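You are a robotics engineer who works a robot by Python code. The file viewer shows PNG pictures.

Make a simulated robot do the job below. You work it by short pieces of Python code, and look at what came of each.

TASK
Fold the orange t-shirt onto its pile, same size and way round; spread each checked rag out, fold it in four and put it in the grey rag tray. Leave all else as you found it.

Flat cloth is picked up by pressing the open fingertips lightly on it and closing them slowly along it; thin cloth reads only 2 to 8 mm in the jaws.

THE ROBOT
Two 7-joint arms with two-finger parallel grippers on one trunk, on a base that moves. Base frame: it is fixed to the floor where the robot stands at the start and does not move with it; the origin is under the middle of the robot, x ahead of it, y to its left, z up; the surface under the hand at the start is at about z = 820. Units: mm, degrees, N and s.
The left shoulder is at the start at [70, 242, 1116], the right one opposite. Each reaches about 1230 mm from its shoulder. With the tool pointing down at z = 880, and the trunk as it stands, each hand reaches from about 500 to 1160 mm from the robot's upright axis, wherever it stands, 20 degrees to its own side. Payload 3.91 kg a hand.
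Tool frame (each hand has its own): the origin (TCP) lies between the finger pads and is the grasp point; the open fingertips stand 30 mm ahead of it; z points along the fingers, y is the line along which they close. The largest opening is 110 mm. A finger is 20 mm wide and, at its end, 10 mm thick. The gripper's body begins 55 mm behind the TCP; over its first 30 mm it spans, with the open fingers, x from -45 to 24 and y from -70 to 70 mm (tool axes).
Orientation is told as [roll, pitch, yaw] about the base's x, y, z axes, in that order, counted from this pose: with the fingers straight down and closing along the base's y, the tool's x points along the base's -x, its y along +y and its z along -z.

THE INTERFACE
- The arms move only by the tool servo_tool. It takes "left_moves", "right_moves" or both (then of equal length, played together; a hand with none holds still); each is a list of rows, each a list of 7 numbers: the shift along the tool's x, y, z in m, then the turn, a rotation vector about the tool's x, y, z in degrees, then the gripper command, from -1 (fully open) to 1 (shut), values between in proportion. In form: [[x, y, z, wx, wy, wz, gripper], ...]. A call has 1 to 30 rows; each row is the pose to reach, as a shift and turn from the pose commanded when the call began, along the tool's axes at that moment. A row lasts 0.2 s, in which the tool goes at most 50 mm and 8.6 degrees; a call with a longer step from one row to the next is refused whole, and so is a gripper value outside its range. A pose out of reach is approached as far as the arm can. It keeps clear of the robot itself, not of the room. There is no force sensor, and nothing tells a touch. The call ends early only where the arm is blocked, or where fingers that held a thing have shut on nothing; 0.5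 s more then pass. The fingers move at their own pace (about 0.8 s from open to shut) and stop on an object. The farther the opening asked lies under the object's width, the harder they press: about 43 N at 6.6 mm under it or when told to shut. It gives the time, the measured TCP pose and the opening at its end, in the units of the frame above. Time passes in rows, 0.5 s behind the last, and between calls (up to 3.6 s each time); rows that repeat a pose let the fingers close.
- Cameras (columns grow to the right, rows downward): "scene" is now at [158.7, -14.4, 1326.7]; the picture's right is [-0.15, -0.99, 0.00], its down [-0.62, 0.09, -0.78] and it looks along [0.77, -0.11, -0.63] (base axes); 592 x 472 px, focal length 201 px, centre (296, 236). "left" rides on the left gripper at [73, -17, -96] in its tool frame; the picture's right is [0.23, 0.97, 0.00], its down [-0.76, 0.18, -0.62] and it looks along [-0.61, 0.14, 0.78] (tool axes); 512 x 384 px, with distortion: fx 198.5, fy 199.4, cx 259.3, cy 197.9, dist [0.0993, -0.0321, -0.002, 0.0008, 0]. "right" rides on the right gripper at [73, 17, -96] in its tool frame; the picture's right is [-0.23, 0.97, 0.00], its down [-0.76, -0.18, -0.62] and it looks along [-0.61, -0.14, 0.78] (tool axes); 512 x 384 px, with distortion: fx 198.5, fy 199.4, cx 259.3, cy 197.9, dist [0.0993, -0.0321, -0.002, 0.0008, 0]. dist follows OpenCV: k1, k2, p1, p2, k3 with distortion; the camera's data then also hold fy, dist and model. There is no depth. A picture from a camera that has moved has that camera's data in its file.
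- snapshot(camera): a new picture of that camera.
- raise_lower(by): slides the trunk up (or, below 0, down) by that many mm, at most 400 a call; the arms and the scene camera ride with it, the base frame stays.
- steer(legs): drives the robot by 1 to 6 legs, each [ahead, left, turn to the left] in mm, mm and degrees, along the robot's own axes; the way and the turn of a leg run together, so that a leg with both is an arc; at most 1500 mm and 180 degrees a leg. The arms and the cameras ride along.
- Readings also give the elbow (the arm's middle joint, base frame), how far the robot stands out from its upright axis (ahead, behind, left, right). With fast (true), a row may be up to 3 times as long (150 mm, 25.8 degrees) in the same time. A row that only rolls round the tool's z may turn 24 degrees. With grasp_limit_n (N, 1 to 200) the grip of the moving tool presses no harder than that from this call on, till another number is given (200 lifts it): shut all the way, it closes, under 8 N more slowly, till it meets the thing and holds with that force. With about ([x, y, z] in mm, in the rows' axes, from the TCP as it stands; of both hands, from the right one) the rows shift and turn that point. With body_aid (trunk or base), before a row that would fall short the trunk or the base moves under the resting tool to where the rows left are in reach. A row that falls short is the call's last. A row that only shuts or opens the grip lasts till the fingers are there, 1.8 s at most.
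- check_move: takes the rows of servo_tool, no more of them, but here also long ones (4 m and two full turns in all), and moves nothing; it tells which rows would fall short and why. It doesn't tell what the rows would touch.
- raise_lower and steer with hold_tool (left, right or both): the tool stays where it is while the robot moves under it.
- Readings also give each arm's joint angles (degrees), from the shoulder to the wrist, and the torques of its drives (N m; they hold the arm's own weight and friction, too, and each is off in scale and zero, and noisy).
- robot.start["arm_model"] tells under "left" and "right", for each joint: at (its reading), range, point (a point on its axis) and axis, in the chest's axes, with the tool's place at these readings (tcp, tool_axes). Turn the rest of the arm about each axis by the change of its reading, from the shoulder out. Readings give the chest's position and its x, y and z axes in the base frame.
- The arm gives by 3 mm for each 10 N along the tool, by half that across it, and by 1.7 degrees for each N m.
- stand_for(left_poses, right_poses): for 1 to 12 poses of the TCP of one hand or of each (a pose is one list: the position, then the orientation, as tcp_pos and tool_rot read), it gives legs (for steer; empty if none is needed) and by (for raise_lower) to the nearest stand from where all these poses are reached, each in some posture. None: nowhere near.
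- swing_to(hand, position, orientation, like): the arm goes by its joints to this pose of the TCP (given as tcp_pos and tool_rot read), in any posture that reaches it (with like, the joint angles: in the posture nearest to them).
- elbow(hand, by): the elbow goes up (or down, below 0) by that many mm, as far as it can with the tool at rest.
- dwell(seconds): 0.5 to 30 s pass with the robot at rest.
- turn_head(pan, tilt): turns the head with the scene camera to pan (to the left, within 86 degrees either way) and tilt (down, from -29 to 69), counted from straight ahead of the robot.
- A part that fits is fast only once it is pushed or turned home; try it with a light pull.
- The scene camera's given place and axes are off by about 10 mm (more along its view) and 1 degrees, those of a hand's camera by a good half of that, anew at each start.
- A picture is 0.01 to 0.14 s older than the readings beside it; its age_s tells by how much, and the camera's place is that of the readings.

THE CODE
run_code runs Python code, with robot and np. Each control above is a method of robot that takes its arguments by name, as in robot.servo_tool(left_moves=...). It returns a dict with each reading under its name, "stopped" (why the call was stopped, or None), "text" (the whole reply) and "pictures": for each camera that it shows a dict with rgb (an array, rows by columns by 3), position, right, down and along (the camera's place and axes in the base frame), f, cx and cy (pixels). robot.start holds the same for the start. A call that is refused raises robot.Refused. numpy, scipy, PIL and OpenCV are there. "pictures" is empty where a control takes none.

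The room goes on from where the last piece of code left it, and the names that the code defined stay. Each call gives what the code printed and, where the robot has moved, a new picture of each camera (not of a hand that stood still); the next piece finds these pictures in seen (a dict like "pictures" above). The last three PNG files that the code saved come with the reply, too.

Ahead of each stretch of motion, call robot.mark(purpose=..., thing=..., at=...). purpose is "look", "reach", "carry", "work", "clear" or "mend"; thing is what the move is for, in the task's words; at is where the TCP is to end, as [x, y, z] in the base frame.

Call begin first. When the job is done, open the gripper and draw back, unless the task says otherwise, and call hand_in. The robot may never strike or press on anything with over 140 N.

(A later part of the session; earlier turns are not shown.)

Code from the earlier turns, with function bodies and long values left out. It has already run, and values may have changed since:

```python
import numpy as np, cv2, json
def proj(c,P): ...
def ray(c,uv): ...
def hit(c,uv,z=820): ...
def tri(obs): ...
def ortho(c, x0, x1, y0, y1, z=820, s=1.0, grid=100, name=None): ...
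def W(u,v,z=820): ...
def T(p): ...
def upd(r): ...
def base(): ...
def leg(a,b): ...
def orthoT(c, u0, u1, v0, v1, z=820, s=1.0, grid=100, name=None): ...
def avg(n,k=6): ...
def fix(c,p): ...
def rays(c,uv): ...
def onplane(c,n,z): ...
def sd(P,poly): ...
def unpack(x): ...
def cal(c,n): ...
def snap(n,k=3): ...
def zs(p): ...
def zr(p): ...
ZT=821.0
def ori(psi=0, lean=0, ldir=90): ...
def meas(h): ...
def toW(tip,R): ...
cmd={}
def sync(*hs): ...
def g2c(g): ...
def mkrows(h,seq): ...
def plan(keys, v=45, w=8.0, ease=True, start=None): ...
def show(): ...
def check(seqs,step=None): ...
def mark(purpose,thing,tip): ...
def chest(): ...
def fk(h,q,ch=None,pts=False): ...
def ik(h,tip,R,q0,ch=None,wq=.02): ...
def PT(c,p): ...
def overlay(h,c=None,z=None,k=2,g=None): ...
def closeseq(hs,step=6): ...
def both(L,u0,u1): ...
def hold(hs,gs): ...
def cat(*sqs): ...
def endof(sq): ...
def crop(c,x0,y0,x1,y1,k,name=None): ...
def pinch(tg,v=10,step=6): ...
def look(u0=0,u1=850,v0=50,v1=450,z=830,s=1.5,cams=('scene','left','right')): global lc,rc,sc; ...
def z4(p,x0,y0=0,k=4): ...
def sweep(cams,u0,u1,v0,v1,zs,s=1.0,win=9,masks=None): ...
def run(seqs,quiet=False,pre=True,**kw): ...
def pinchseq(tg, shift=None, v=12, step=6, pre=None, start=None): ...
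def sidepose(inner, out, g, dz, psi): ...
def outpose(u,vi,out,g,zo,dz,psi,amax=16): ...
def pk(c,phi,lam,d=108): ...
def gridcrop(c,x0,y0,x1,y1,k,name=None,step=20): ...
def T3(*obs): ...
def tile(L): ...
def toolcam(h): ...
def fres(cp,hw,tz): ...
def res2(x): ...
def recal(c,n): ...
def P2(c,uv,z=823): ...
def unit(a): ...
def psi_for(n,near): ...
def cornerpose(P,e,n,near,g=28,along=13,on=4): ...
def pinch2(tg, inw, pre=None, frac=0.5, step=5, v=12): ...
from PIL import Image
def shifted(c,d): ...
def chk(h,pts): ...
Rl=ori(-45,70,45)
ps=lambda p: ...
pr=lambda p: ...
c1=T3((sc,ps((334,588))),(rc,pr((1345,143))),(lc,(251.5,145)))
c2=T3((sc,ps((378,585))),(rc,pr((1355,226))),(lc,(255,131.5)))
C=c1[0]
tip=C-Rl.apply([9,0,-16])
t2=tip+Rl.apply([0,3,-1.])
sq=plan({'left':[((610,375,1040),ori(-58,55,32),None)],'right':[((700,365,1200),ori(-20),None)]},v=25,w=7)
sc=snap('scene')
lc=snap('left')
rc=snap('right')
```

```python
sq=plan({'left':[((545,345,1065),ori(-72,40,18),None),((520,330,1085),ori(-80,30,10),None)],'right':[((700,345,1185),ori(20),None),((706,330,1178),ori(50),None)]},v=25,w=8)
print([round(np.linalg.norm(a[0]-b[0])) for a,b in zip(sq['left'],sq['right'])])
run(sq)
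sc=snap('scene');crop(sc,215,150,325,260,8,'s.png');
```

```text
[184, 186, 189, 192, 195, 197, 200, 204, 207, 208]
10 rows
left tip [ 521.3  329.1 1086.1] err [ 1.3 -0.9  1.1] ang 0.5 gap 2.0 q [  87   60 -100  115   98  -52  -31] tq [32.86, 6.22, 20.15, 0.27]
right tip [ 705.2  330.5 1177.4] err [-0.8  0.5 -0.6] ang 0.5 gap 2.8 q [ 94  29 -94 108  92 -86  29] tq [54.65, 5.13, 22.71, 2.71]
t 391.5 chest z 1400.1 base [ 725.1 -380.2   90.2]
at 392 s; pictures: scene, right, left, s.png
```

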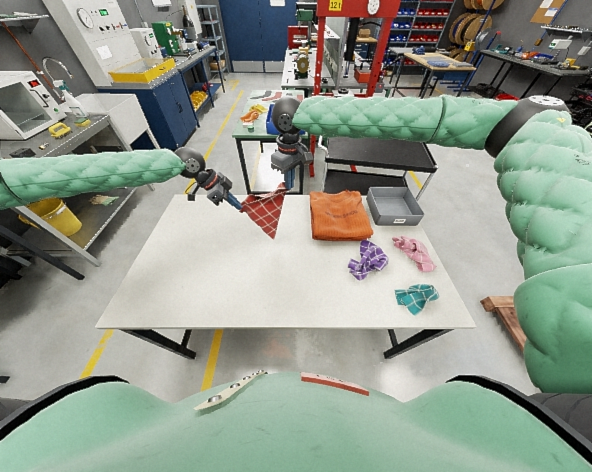

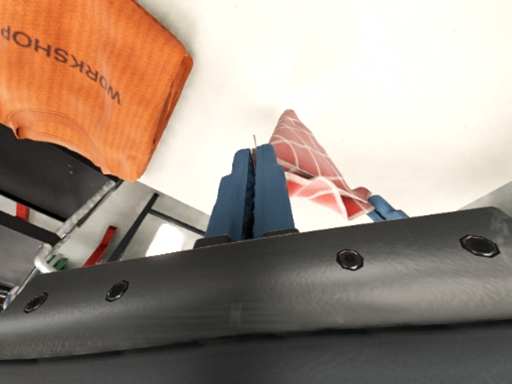

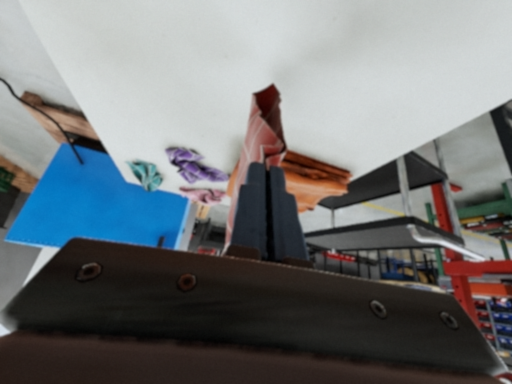

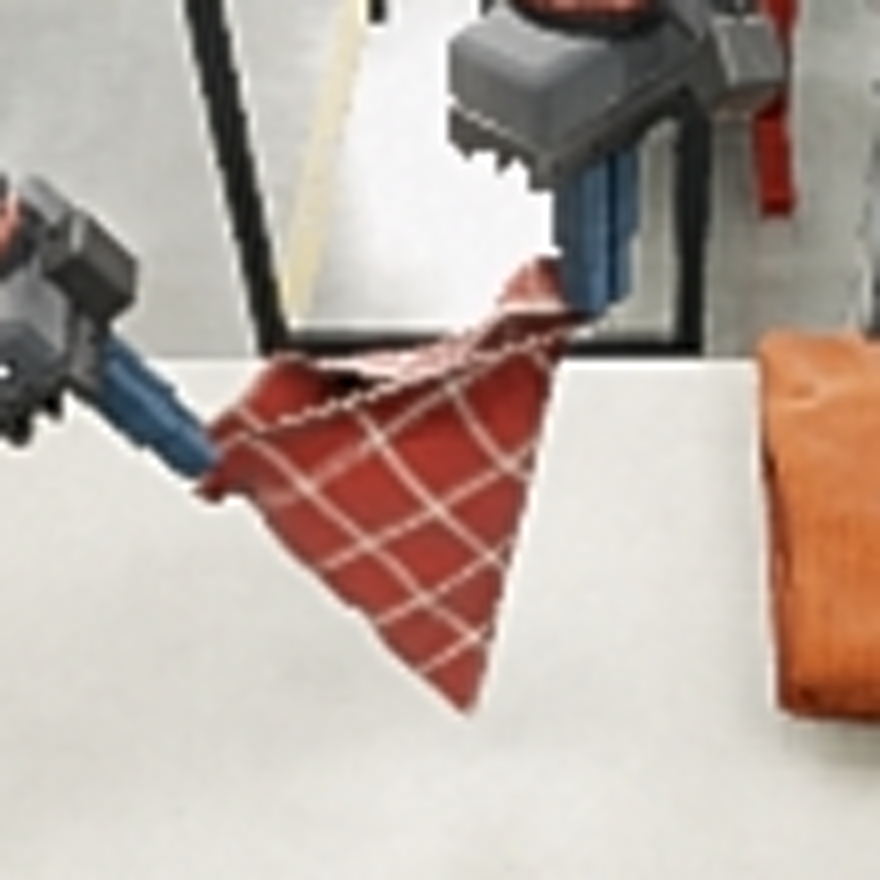

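```python
dv=unit(cmd['left'][0]-cmd['right'][0])
sq={'left':[(cmd['left'][0]+dv*k,cmd['left'][1],0) for k in (1,3,6,9)]}
r=run(sq,grasp_limit_n=3)
sc=snap('scene');crop(sc,215,150,325,260,8,'s.png');
```

```text
4 rows
left tip [ 510.8  330.2 1084.8] err [-0.2  0.2 -0.2] ang 0.2 gap 2.4 q [  87   60 -100  115   98  -53  -31] tq [34.45, 0.67, 22.97, 3.68]
right tip [ 707.1  330.2 1178. ] err [1.1 0.2 0. ] ang 0.2 gap 2.8 q [ 94  29 -94 108  92 -87  29] tq [52.81, 0.39, 22.7, 3.06]
t 393.0 chest z 1400.1 base [ 725.1 -380.2   90.2]
at 394 s; pictures: scene, left, s.png
```

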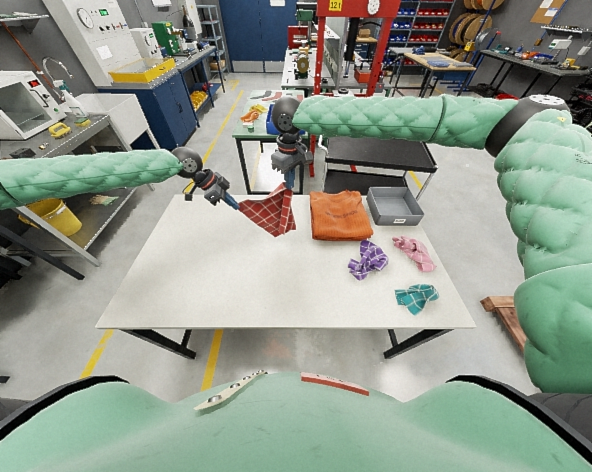

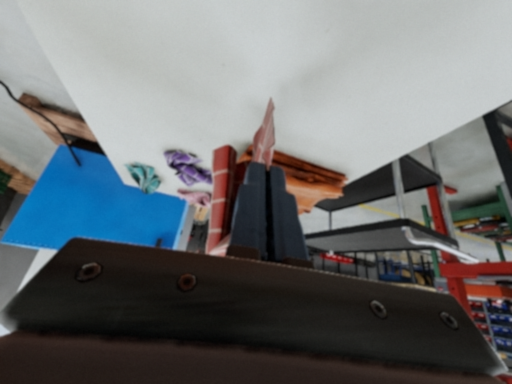

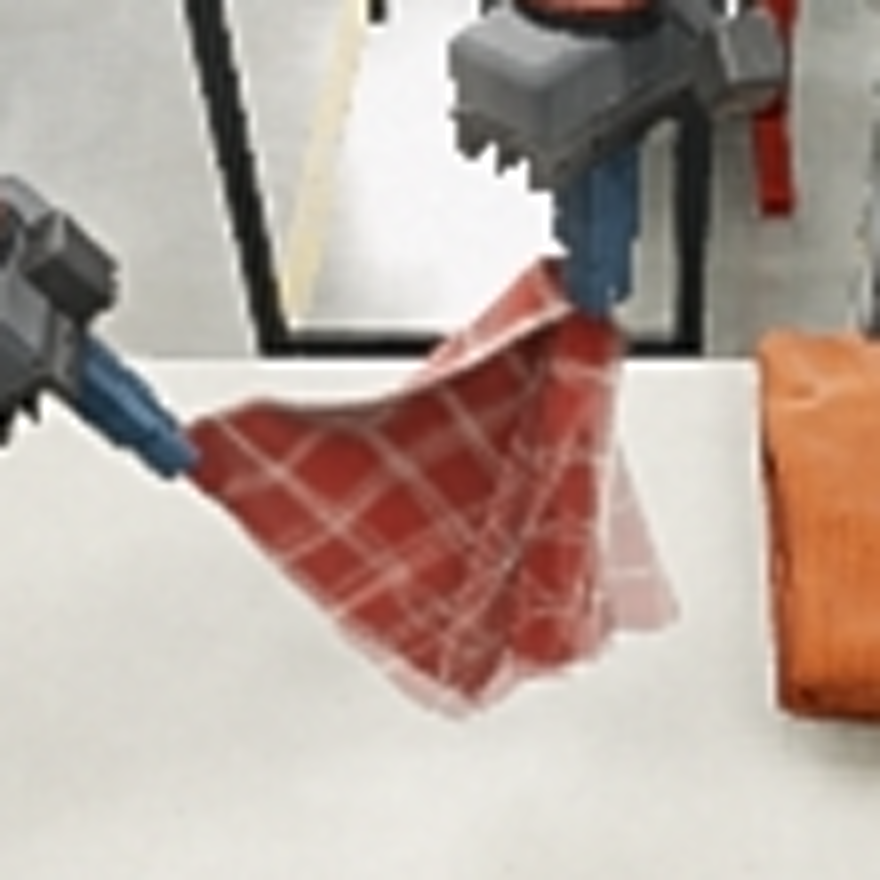

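```python
sq=plan({'left':[((482,270,1105),ori(-86,14,5),None),((468,190,1120),ori(-90),None)],'right':[((704,270,1150),ori(74),None),((704,190,1120),ori(90),None)]},v=25,w=8)
print([round(np.linalg.norm(a[0]-b[0])) for a,b in zip(sq['left'],sq['right'])])
run(sq,grasp_limit_n=200)
sc=snap('scene');crop(sc,200,170,320,290,8,'s.png');
```

```text
[218, 221, 224, 227, 231, 234, 236, 236]
8 rows
left tip [ 468.2  188.8 1119.7] err [ 0.2 -1.2 -0.3] ang 0.3 gap 1.6 q [  97   62 -106  132   86  -81  -20] tq [29.97, -2.95, 19.87, 2.56]
right tip [ 705.2  190.3 1120.4] err [1.2 0.3 0.4] ang 0.1 gap 2.8 q [ 90  30 -97 124  86 -84   4] tq [47.68, 0.5, 21.0, 4.56]
t 400.2 chest z 1402.1 base [ 725.1 -380.3   90.2]
at 401 s; pictures: scene, right, left, s.png
```

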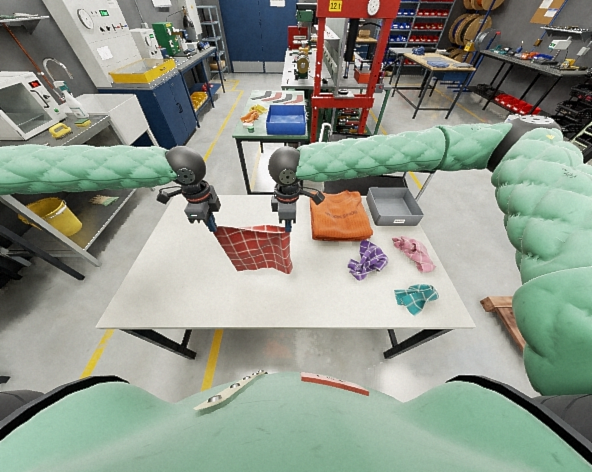

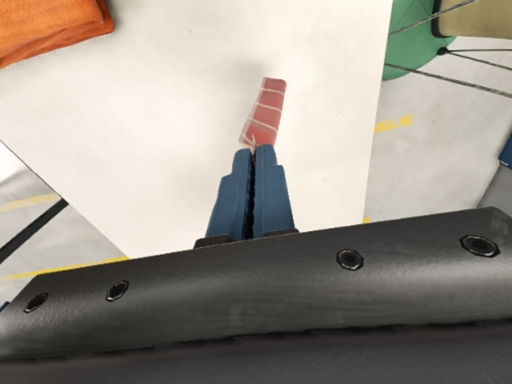

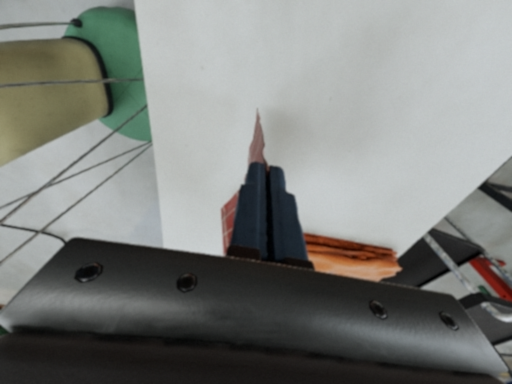

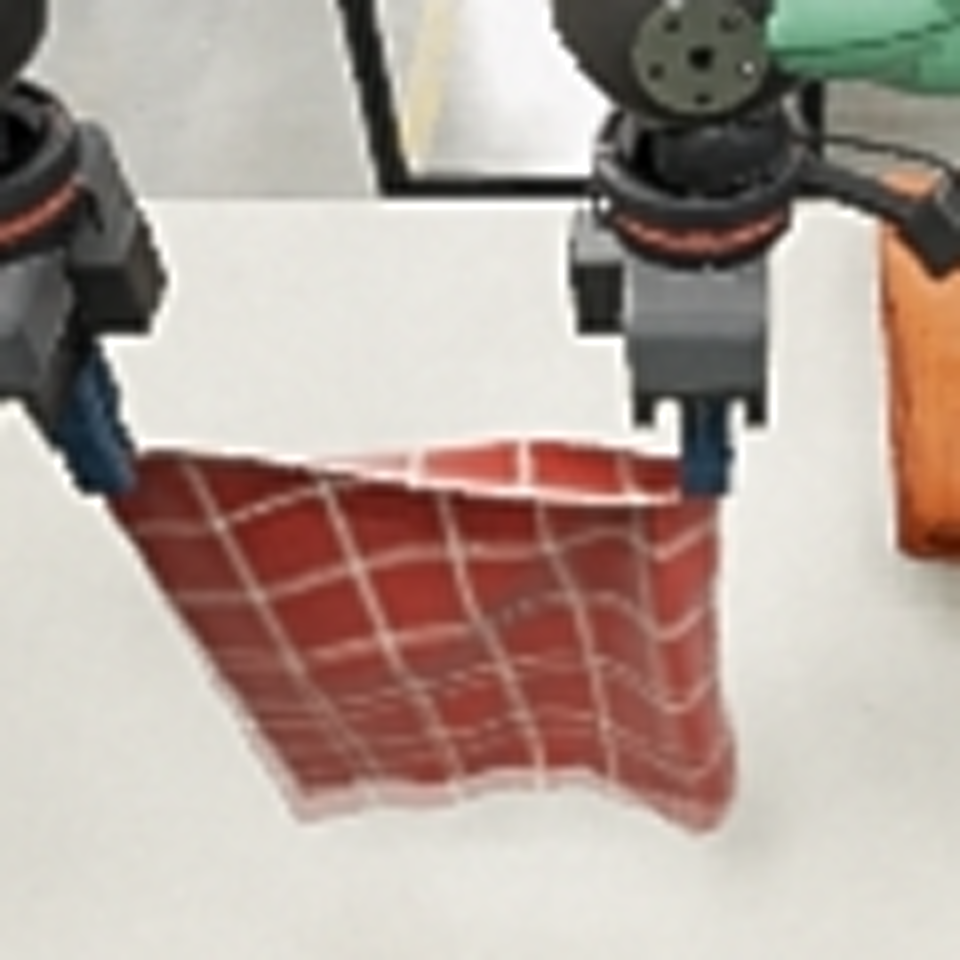

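```python
run(plan({'left':[((467,192,1108),None,None)],'right':[((705,192,1078),None,None)]},v=18))
sc=snap('scene');rc=snap('right');lc=snap('left')
Image.fromarray(np.hstack([crop(sc,200,180,320,300,7),crop(rc,190,50,330,190,6)])).save('s.png')
```

```text
4 rows
left tip [ 467.7  191.3 1107.8] err [ 0.7 -0.7 -0.2] ang 0.2 gap 1.6 q [  97   61 -107  132   85  -80  -20] tq [28.6, -2.62, 20.56, 2.54]
right tip [ 706.   192.5 1078.7] err [1.  0.5 0.7] ang 0.2 gap 2.8 q [  88   30 -100  123   82  -82    4] tq [46.6, 1.17, 19.95, 5.67]
t 404.0 chest z 1401.8 base [ 725.1 -380.2   90.2]
at 405 s; pictures: scene, right, left, s.png
```

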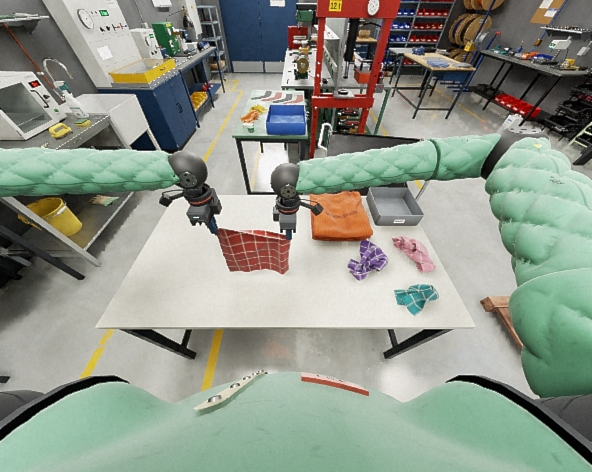

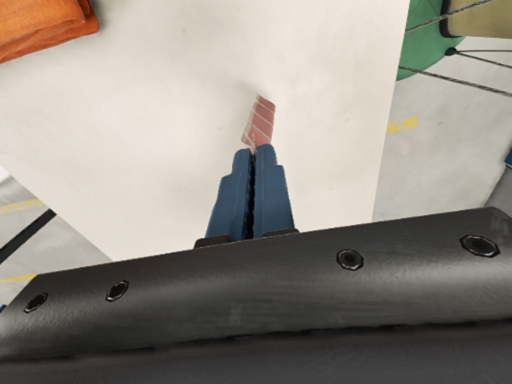

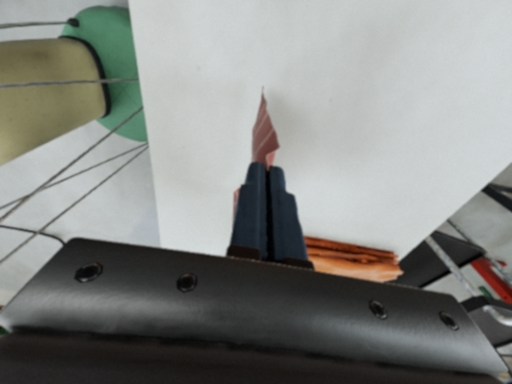

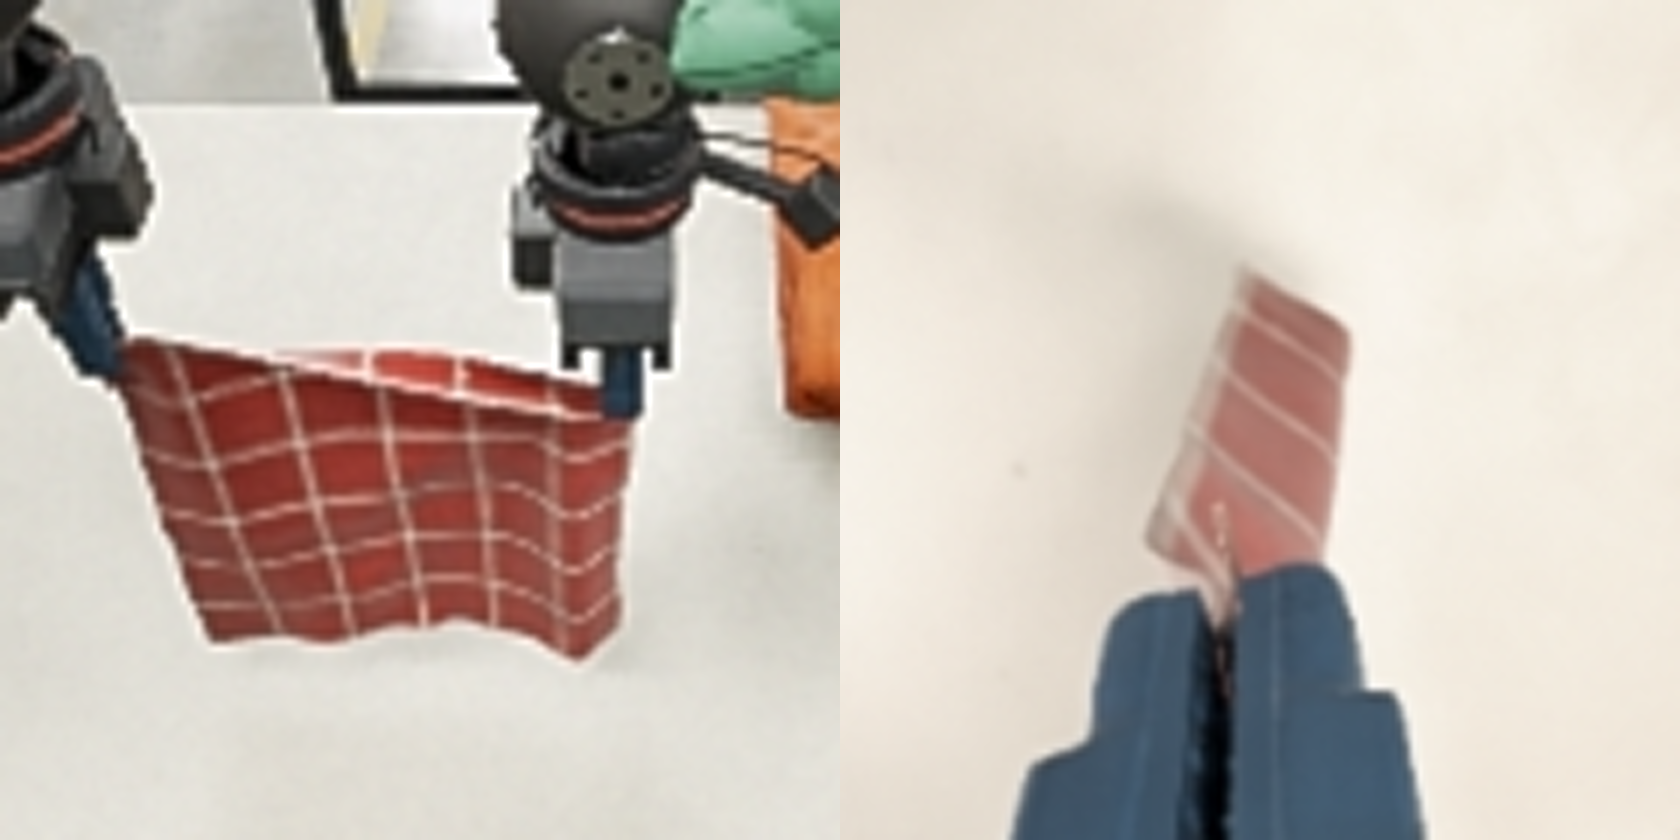

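```python
pl=[(202,1080,0),(278,1018,8),(370,925,18),(440,858,28),(520,840,32)];prr=[(202,1050,0),(272,990,8),(355,905,18),(415,850,28),(490,839,32)]
sq=plan({'left':[((466,v,z),ori(-90,l,270),None) for v,z,l in pl],'right':[((705,v,z),ori(90,l,270),None) for v,z,l in prr]},v=[36,36,36,32,26])
print([round(np.linalg.norm(a[0]-b[0])) for a,b in zip(sq['left'],sq['right'])])
mark('work','red checked rag: spread it out on the table',(466,520,840))
run(sq)
look(400,780,220,580,z=823,s=1.6)
```

```text
[241, 241, 241, 241, 241, 241, 240, 240, 240, 240, 240, 241, 241, 241, 241]
15 rows
left tip [467.  519.  840.3] err [ 1.  -1.   0.3] ang 0.3 gap 1.6 q [  75   20 -108   42  109  -93  -70] tq [55.02, 2.7, 15.2, -0.88]
right tip [705.8 490.4 839.2] err [0.8 0.4 0.2] ang 0.3 gap 2.8 q [ 71   4 -99  38 104 -95 -56] tq [63.5, -1.48, 14.66, 4.49]
t 408.7 chest z 1400.8 base [ 725.1 -380.3   90.2]
at 409 s; pictures: scene, right, left, a.png
```

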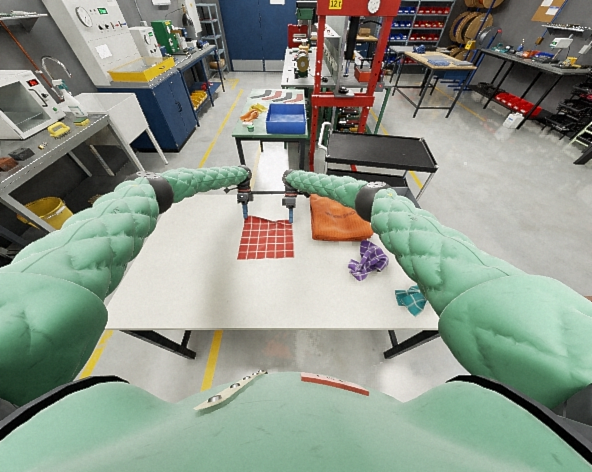

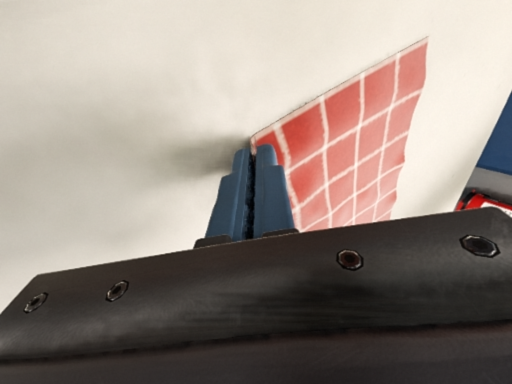

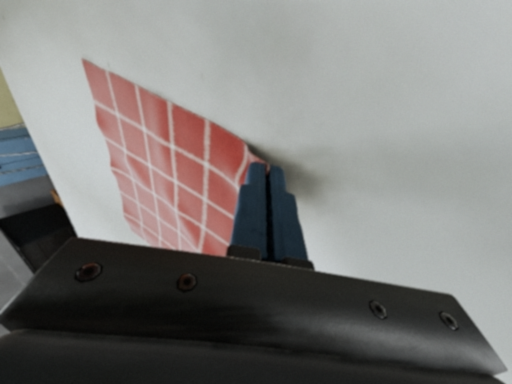

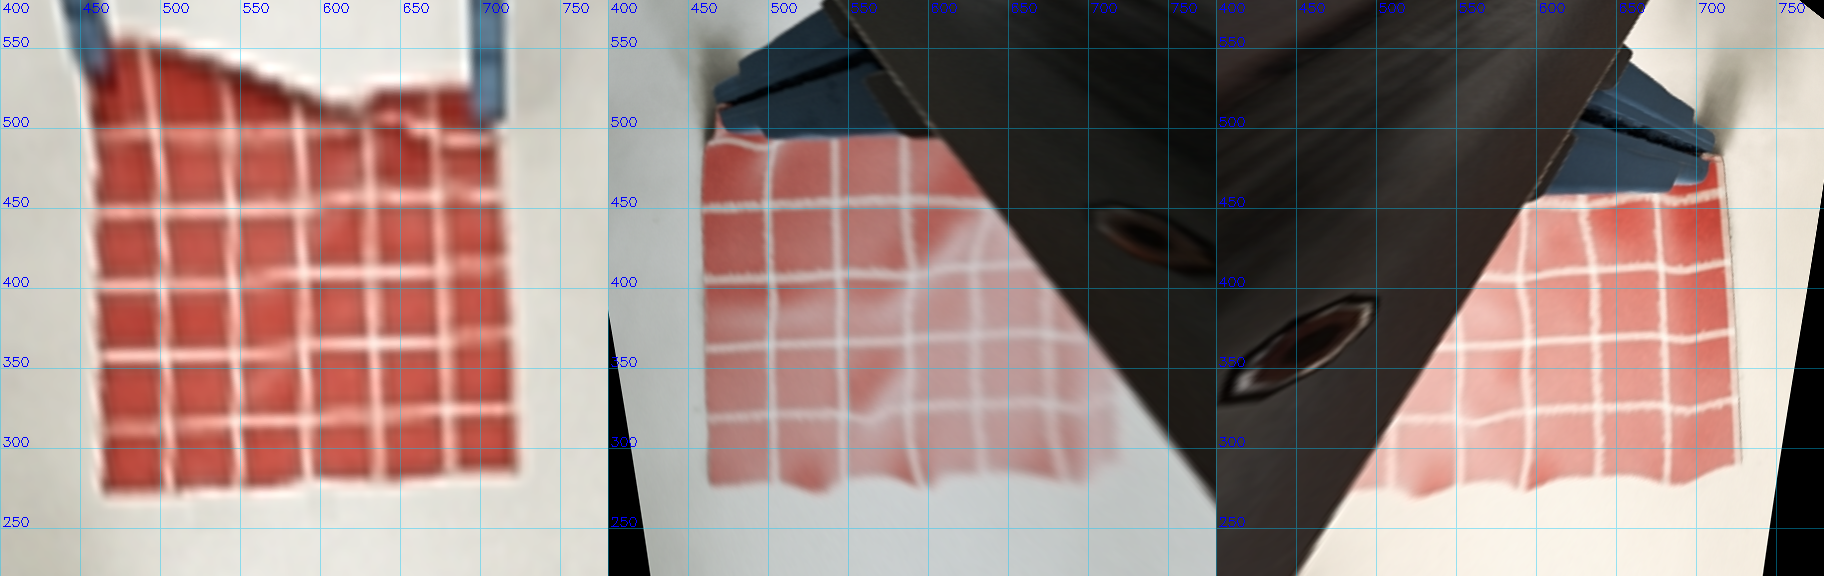

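```python
def foldkeys(mid,end,r0,angs,zc=826):
    # arc about the fold line: mid = point on the fold line, end = where the tip ends
    mid=np.array([*mid[:2],0.]);end=np.array([*end[:2],0.]);d=end-mid;r=np.linalg.norm(d);d/=r
    return [mid+d*(-np.cos(np.radians(a)))*r*k+np.array([0,0,zc+r*k*np.sin(np.radians(a))]) for a,k in zip(angs,r0)]
angs=[40,90,135,165];ks=[.97,.95,.98,1.0]
KL=foldkeys((465.7,404),(471.5,286),ks,angs);KR=foldkeys((705,416),(708.5,336.5),ks,angs)
sq=plan({'left':[(p,ori(-87,l,93),None) for p,l in zip(KL,(-18,3,24,38))],'right':[(p,ori(93,l,93),None) for p,l in zip(KR,(-20,-4,4,4))]},v=30)
print([round(np.linalg.norm(a[0]-b[0])) for a,b in zip(sq['left'],sq['right'])])
mark('work','red checked rag: first fold',(471.5,286,838))
run(sq)
look(420,780,220,460,z=825,s=1.7)
```

```text
[241, 242, 243, 243, 243, 242, 242, 242, 242, 242, 242, 242, 242]
13 rows
left tip [471.2 290.3 856. ] err [-0.1  0.3 -0.6] ang 0.2 gap 1.6 q [  73   54 -116  120   14  -63   11] tq [30.84, 6.77, 18.95, 8.78]
right tip [708.8 340.1 847. ] err [0.4 0.9 0.4] ang 0.2 gap 2.8 q [  77   24 -109   96   69  -67  -13] tq [53.57, 1.19, 20.88, 7.91]
t 412.3 chest z 1401.7 base [ 725.1 -380.3   90.2]
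at 412 s; pictures: scene, right, left, a.png
```

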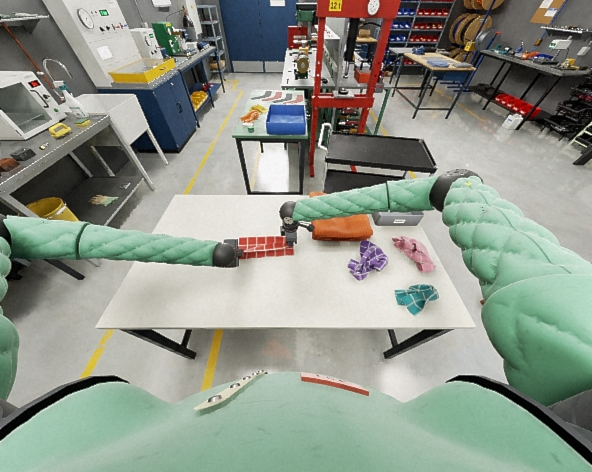

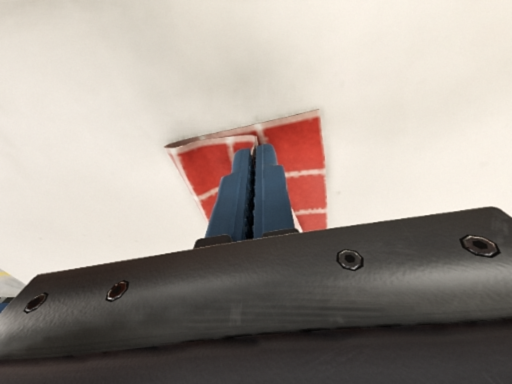

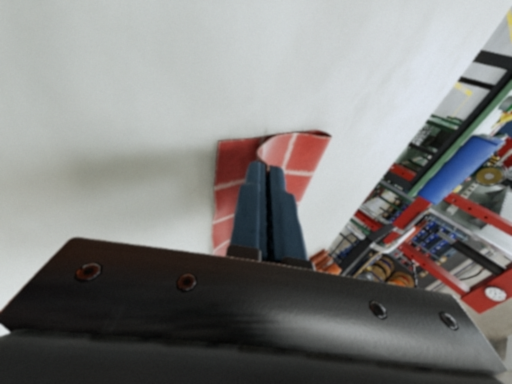

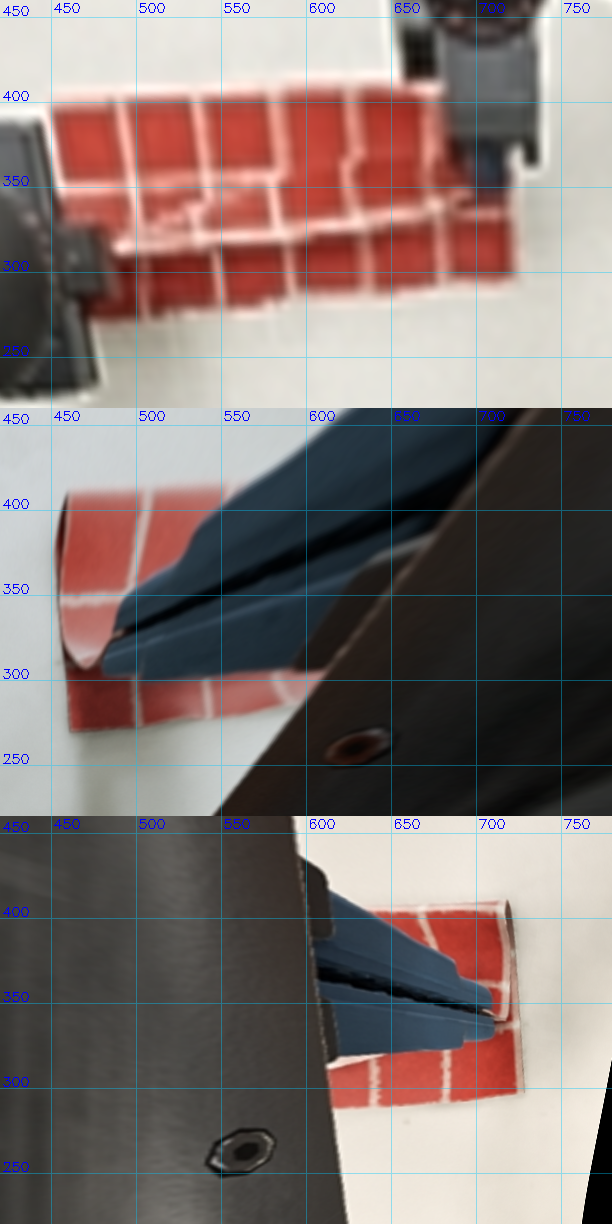

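```python
Rr=ori(94);nv=np.array([np.cos(np.radians(94)),np.sin(np.radians(94)),0]);Rl2=ori(-87,42,93)
pR=np.array([708.5,347,819.8]);pL=np.array([470,283,838.])
a=plan({'left':[(pL,Rl2,None)],'right':[(pR,Rr,None)]},v=9)
run(a)
mark('clear','red checked rag',(470,240,880))
gs=[12,19,26,33,38]
b={'right':[(pR-nv*g/2,Rr,g) for g in gs],'left':[(pL,Rl2,20),(pL+[0,-4,-1],Rl2,20),(pL+[0,-12,-2],ori(-87,36,93),20),(pL+[0,-24,-1],ori(-87,30,93),20),(pL+[0,-34,4],ori(-87,24,93),20)]}
c=plan({'right':[(b['right'][-1][0]+[0,0,30],None,None),((640,335,885),ori(50),60),((592,342,880),ori(4),78)],'left':[((455,235,880),ori(-88,12,93),None),((400,250,950),ori(-90),36),((330,280,1000),ori(-90),36)]},v=[20,42,42],w=8.4,start=endof(b))
run(b,quiet=True)
mark('reach','red checked rag: middle line',(592,342,880))
run(c)
look(420,780,220,460,z=823,s=1.8,cams=('scene','right'))
```

```text
5 rows
left tip [470.  283.  837.1] err [-0.  -0.  -0.9] ang 0.2 gap 1.6 q [  69   53 -116  119    6  -64   14] tq [30.7, 8.82, 18.21, 9.61]
right tip [707.7 347.4 823.3] err [-0.8  0.4  3.5] ang 0.2 gap 2.8 q [  75   23 -108   92   74  -66  -19] tq [48.33, 1.89, 17.17, 5.95]
t 413.7 chest z 1401.7 base [ 725.1 -380.2   90.2]
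15 rows
left tip [329.5 280.  999.7] err [-0.5 -0.  -0.3] ang 0.2 gap 35.6 q [  96   66 -117  115   82  -69  -40] tq [31.61, -2.6, 22.0, 4.05]
right tip [592.3 342.8 880.2] err [0.3 0.8 0.2] ang 0.3 gap 77.6 q [ 72  14 -99  89  72 -77  74] tq [54.5, -0.47, 21.22, 8.63]
t 419.3 chest z 1400.9 base [ 725.1 -380.3   90.2]
at 419 s; pictures: scene, right, left, a.png
```

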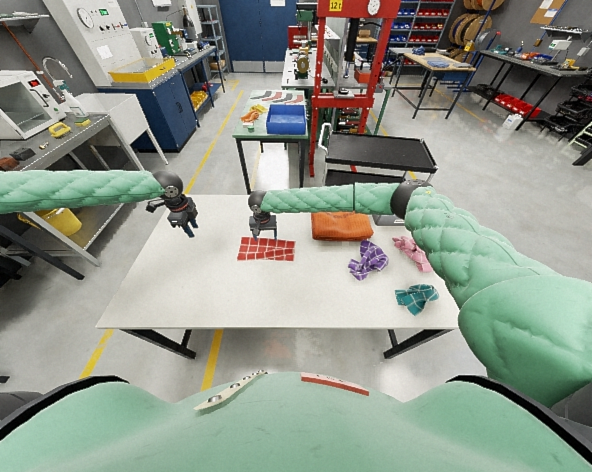

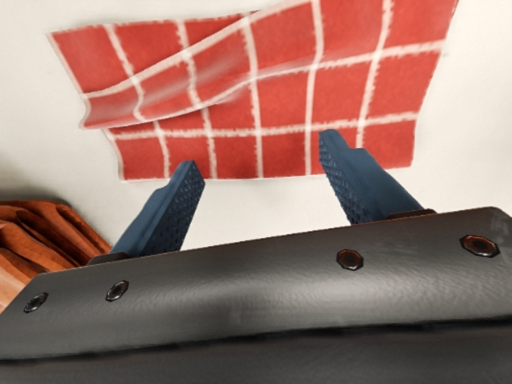

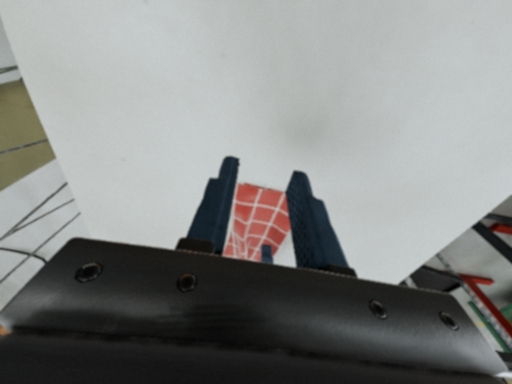

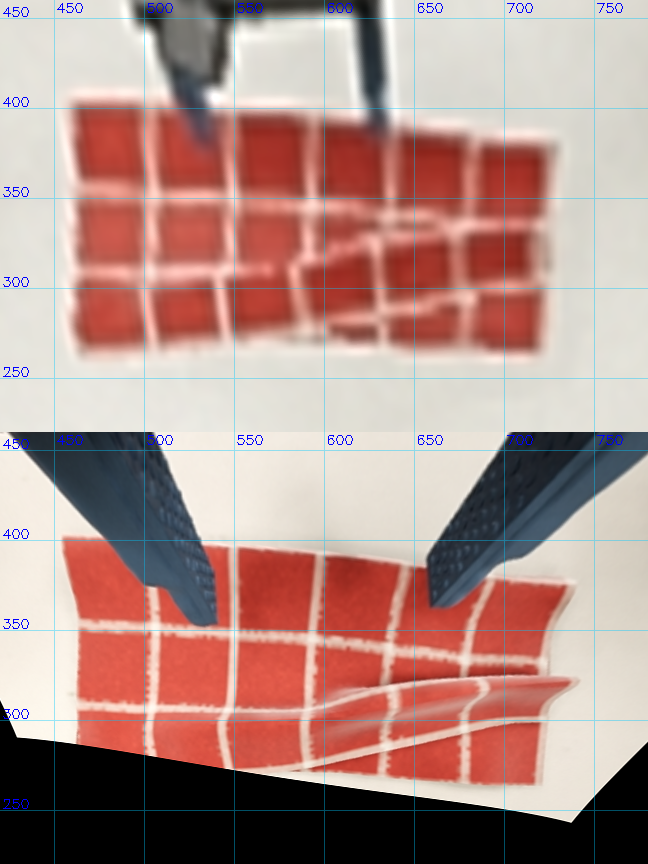

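```python
Rr=ori(89,0.5,90+180*0);nv=np.array([0,1.,0])
# lean 0.5 deg with the fingers pointing to -v puts the far fingertip lower
Rr=ori(89,0.5,270)
p=np.array([705,326,818.6])
mark('mend','red checked rag: tuck in the top layer',p)
run(plan({'right':[((660,332,885),ori(50),50),(p+[0,0,42],Rr,31),(p+[0,0,12],Rr,31),(p,Rr,31)]},v=[42,42,20,7],w=8.4))
rc=snap('right');a=crop(rc,130,60,390,260,3)
gs=[37,43,49]
run({'right':[(p-nv*(g-31)/2,Rr,g) for g in gs]})
rc=snap('right');Image.fromarray(np.hstack([a,crop(rc,130,60,390,260,3)])).save('b.png')
```

```text
15 rows
left tip [ 329.9  279.3 1000.5] err [-0.1 -0.7  0.5] ang 0.3 gap 35.6 q [  96   66 -117  115   82  -69  -40] tq [30.61, -2.92, 21.55, 3.22]
right tip [705.2 326.7 822.5] err [0.2 0.7 3.9] ang 0.4 gap 30.8 q [  75   23 -109   94   73  -67  -12] tq [45.22, 1.22, 15.95, 6.08]
t 422.6 chest z 1400.7 base [ 725.1 -380.2   90.2]
3 rows
left tip [ 329.7  279.9 1000. ] err [-0.3 -0.1  0. ] ang 0.2 gap 35.6 q [  96   66 -117  115   82  -69  -40] tq [30.51, -2.92, 21.93, 3.64]
right tip [705.1 319.6 821.9] err [0.1 2.6 3.3] ang 0.5 gap 48.4 q [  74   23 -109   95   72  -67  -11] tq [45.12, 1.92, 16.06, 8.45]
t 423.7 chest z 1400.5 base [ 725.1 -380.2   90.2]
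at 424 s; pictures: scene, right, b.png
```

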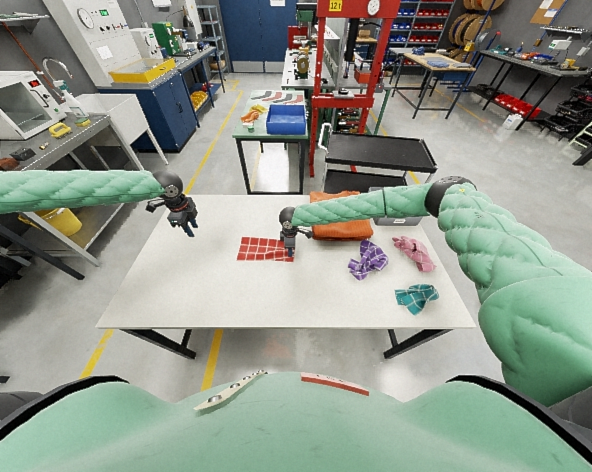

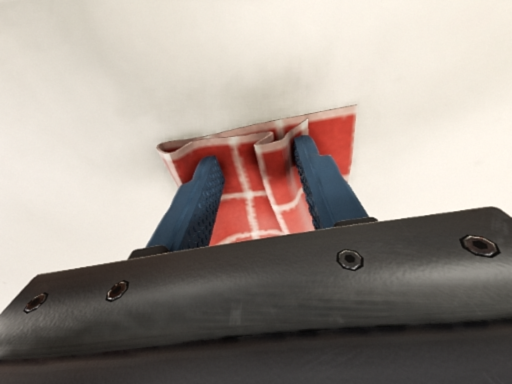

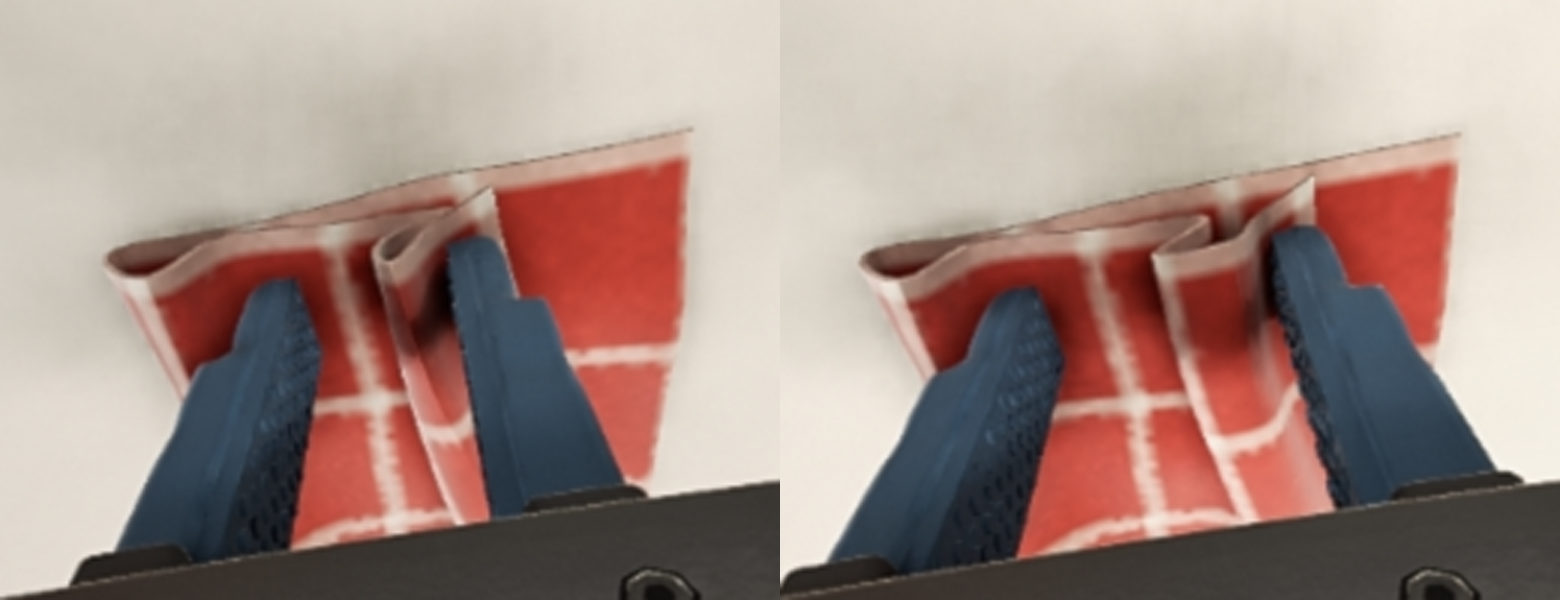

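```python
gs=[55,61,67,73,78]
run({'right':[(p-nv*(g-31)/2,Rr,g) for g in gs]})
rc=snap('right');crop(rc,100,60,420,260,4,'b.png');
```

```text
5 rows
left tip [ 329.8  279.9 1000.1] err [-0.2 -0.1  0.1] ang 0.2 gap 35.6 q [  96   66 -117  115   82  -69  -40] tq [31.15, -2.54, 21.77, 2.95]
right tip [704.6 304.7 821.9] err [-0.4  2.2  3.3] ang 0.3 gap 78.0 q [  74   24 -109   97   71  -67   -9] tq [45.54, 1.67, 15.84, 8.76]
t 425.0 chest z 1400.5 base [ 725.1 -380.2   90.2]
at 425 s; pictures: scene, right, b.png
```

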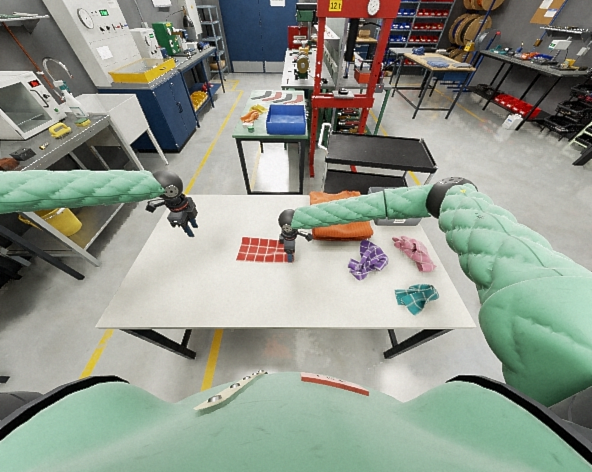

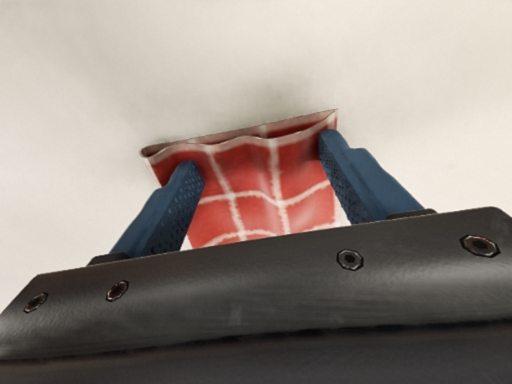

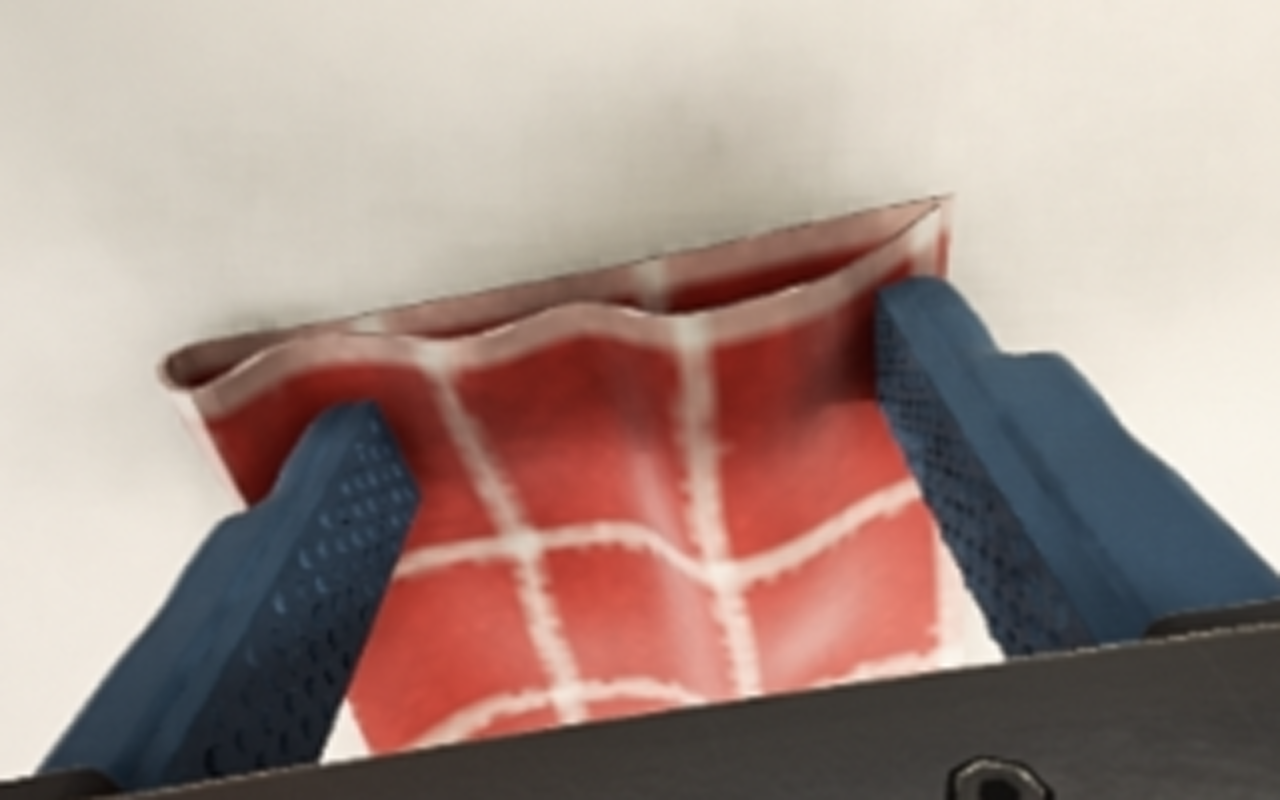

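```python
a={'right':[(p-nv*(g-31)/2,Rr,g) for g in (82,86)]}
run(a,quiet=True)
mark('reach','red checked rag: middle line',(590,330,872))
run(plan({'right':[(cmd['right'][0]+[0,0,25],None,None),((650,315,880),ori(48),80),((590,330,872),ori(-3),78)]},v=[20,42,42],w=8.4))
look(420,780,220,460,z=823,s=1.8,cams=('scene','right'))
```

```text
14 rows
left tip [ 330.   280.  1000.3] err [-0.   0.   0.3] ang 0.3 gap 35.6 q [  96   66 -117  115   82  -69  -40] tq [30.03, -2.71, 21.58, 2.99]
right tip [590.6 330.8 872. ] err [0.6 0.8 0. ] ang 0.2 gap 78.0 q [ 70  15 -98  90  70 -77  82] tq [53.25, -1.51, 21.49, 8.84]
t 429.2 chest z 1400.4 base [ 725.1 -380.2   90.2]
at 429 s; pictures: scene, right, a.png
```

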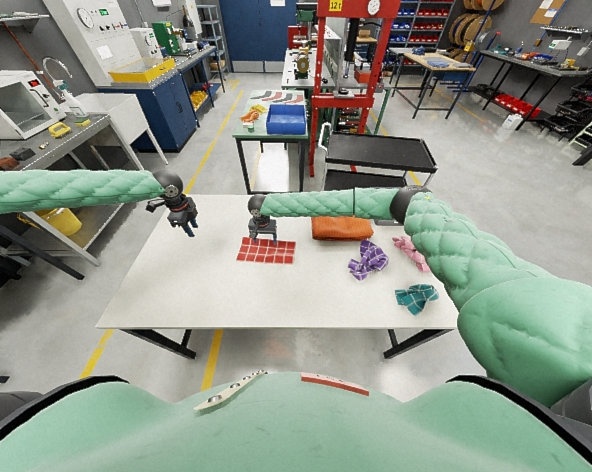

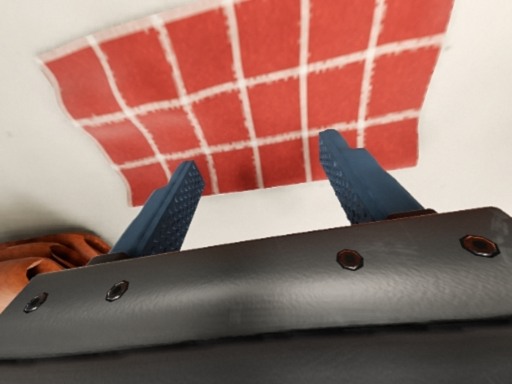

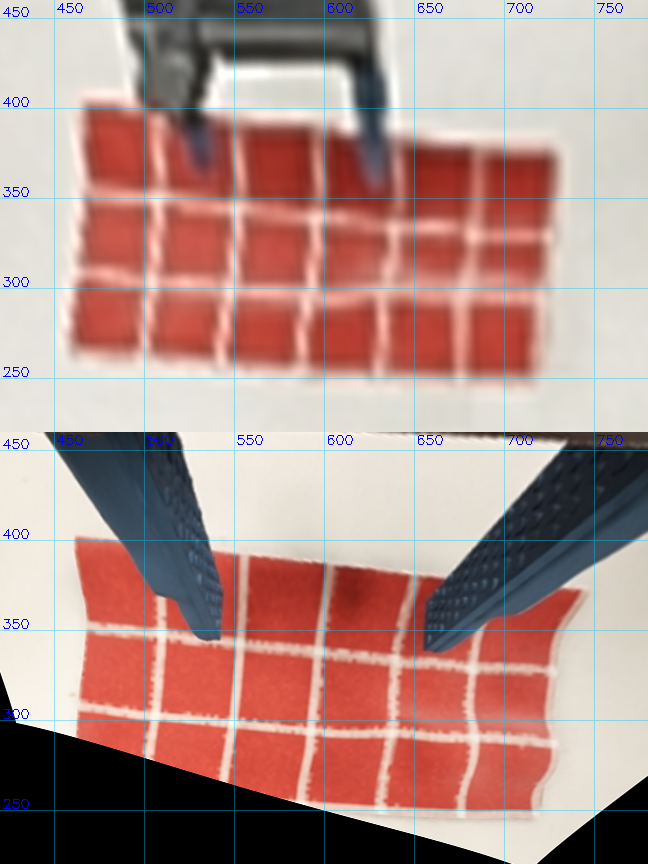

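```python
tg={'right':(np.array([596.5,321,ZT-2.3]),ori(-5),78)}
mark('work','red checked rag: second fold',tg['right'][0])
run(pinch2(tg,{'right':np.zeros(3)},pre=16,step=6))
look(420,780,220,460,z=823,s=1.8,cams=('scene','right'))
crop(rc,100,0,420,260,4,'b.png');
```

```text
18 rows
left tip [ 329.8  279.8 1000.2] err [-0.2 -0.2  0.2] ang 0.2 gap 35.6 q [  96   66 -117  115   82  -69  -40] tq [31.17, -2.59, 21.91, 3.15]
right tip [596.3 322.3 821.4] err [-0.2  1.3  2.7] ang 0.2 gap 3.6 q [ 67  14 -99  88  67 -75  84] tq [49.06, -1.17, 18.42, 8.65]
t 440.6 chest z 1400.3 base [ 725.1 -380.2   90.2]
at 441 s; pictures: scene, right, a.png, b.png
```

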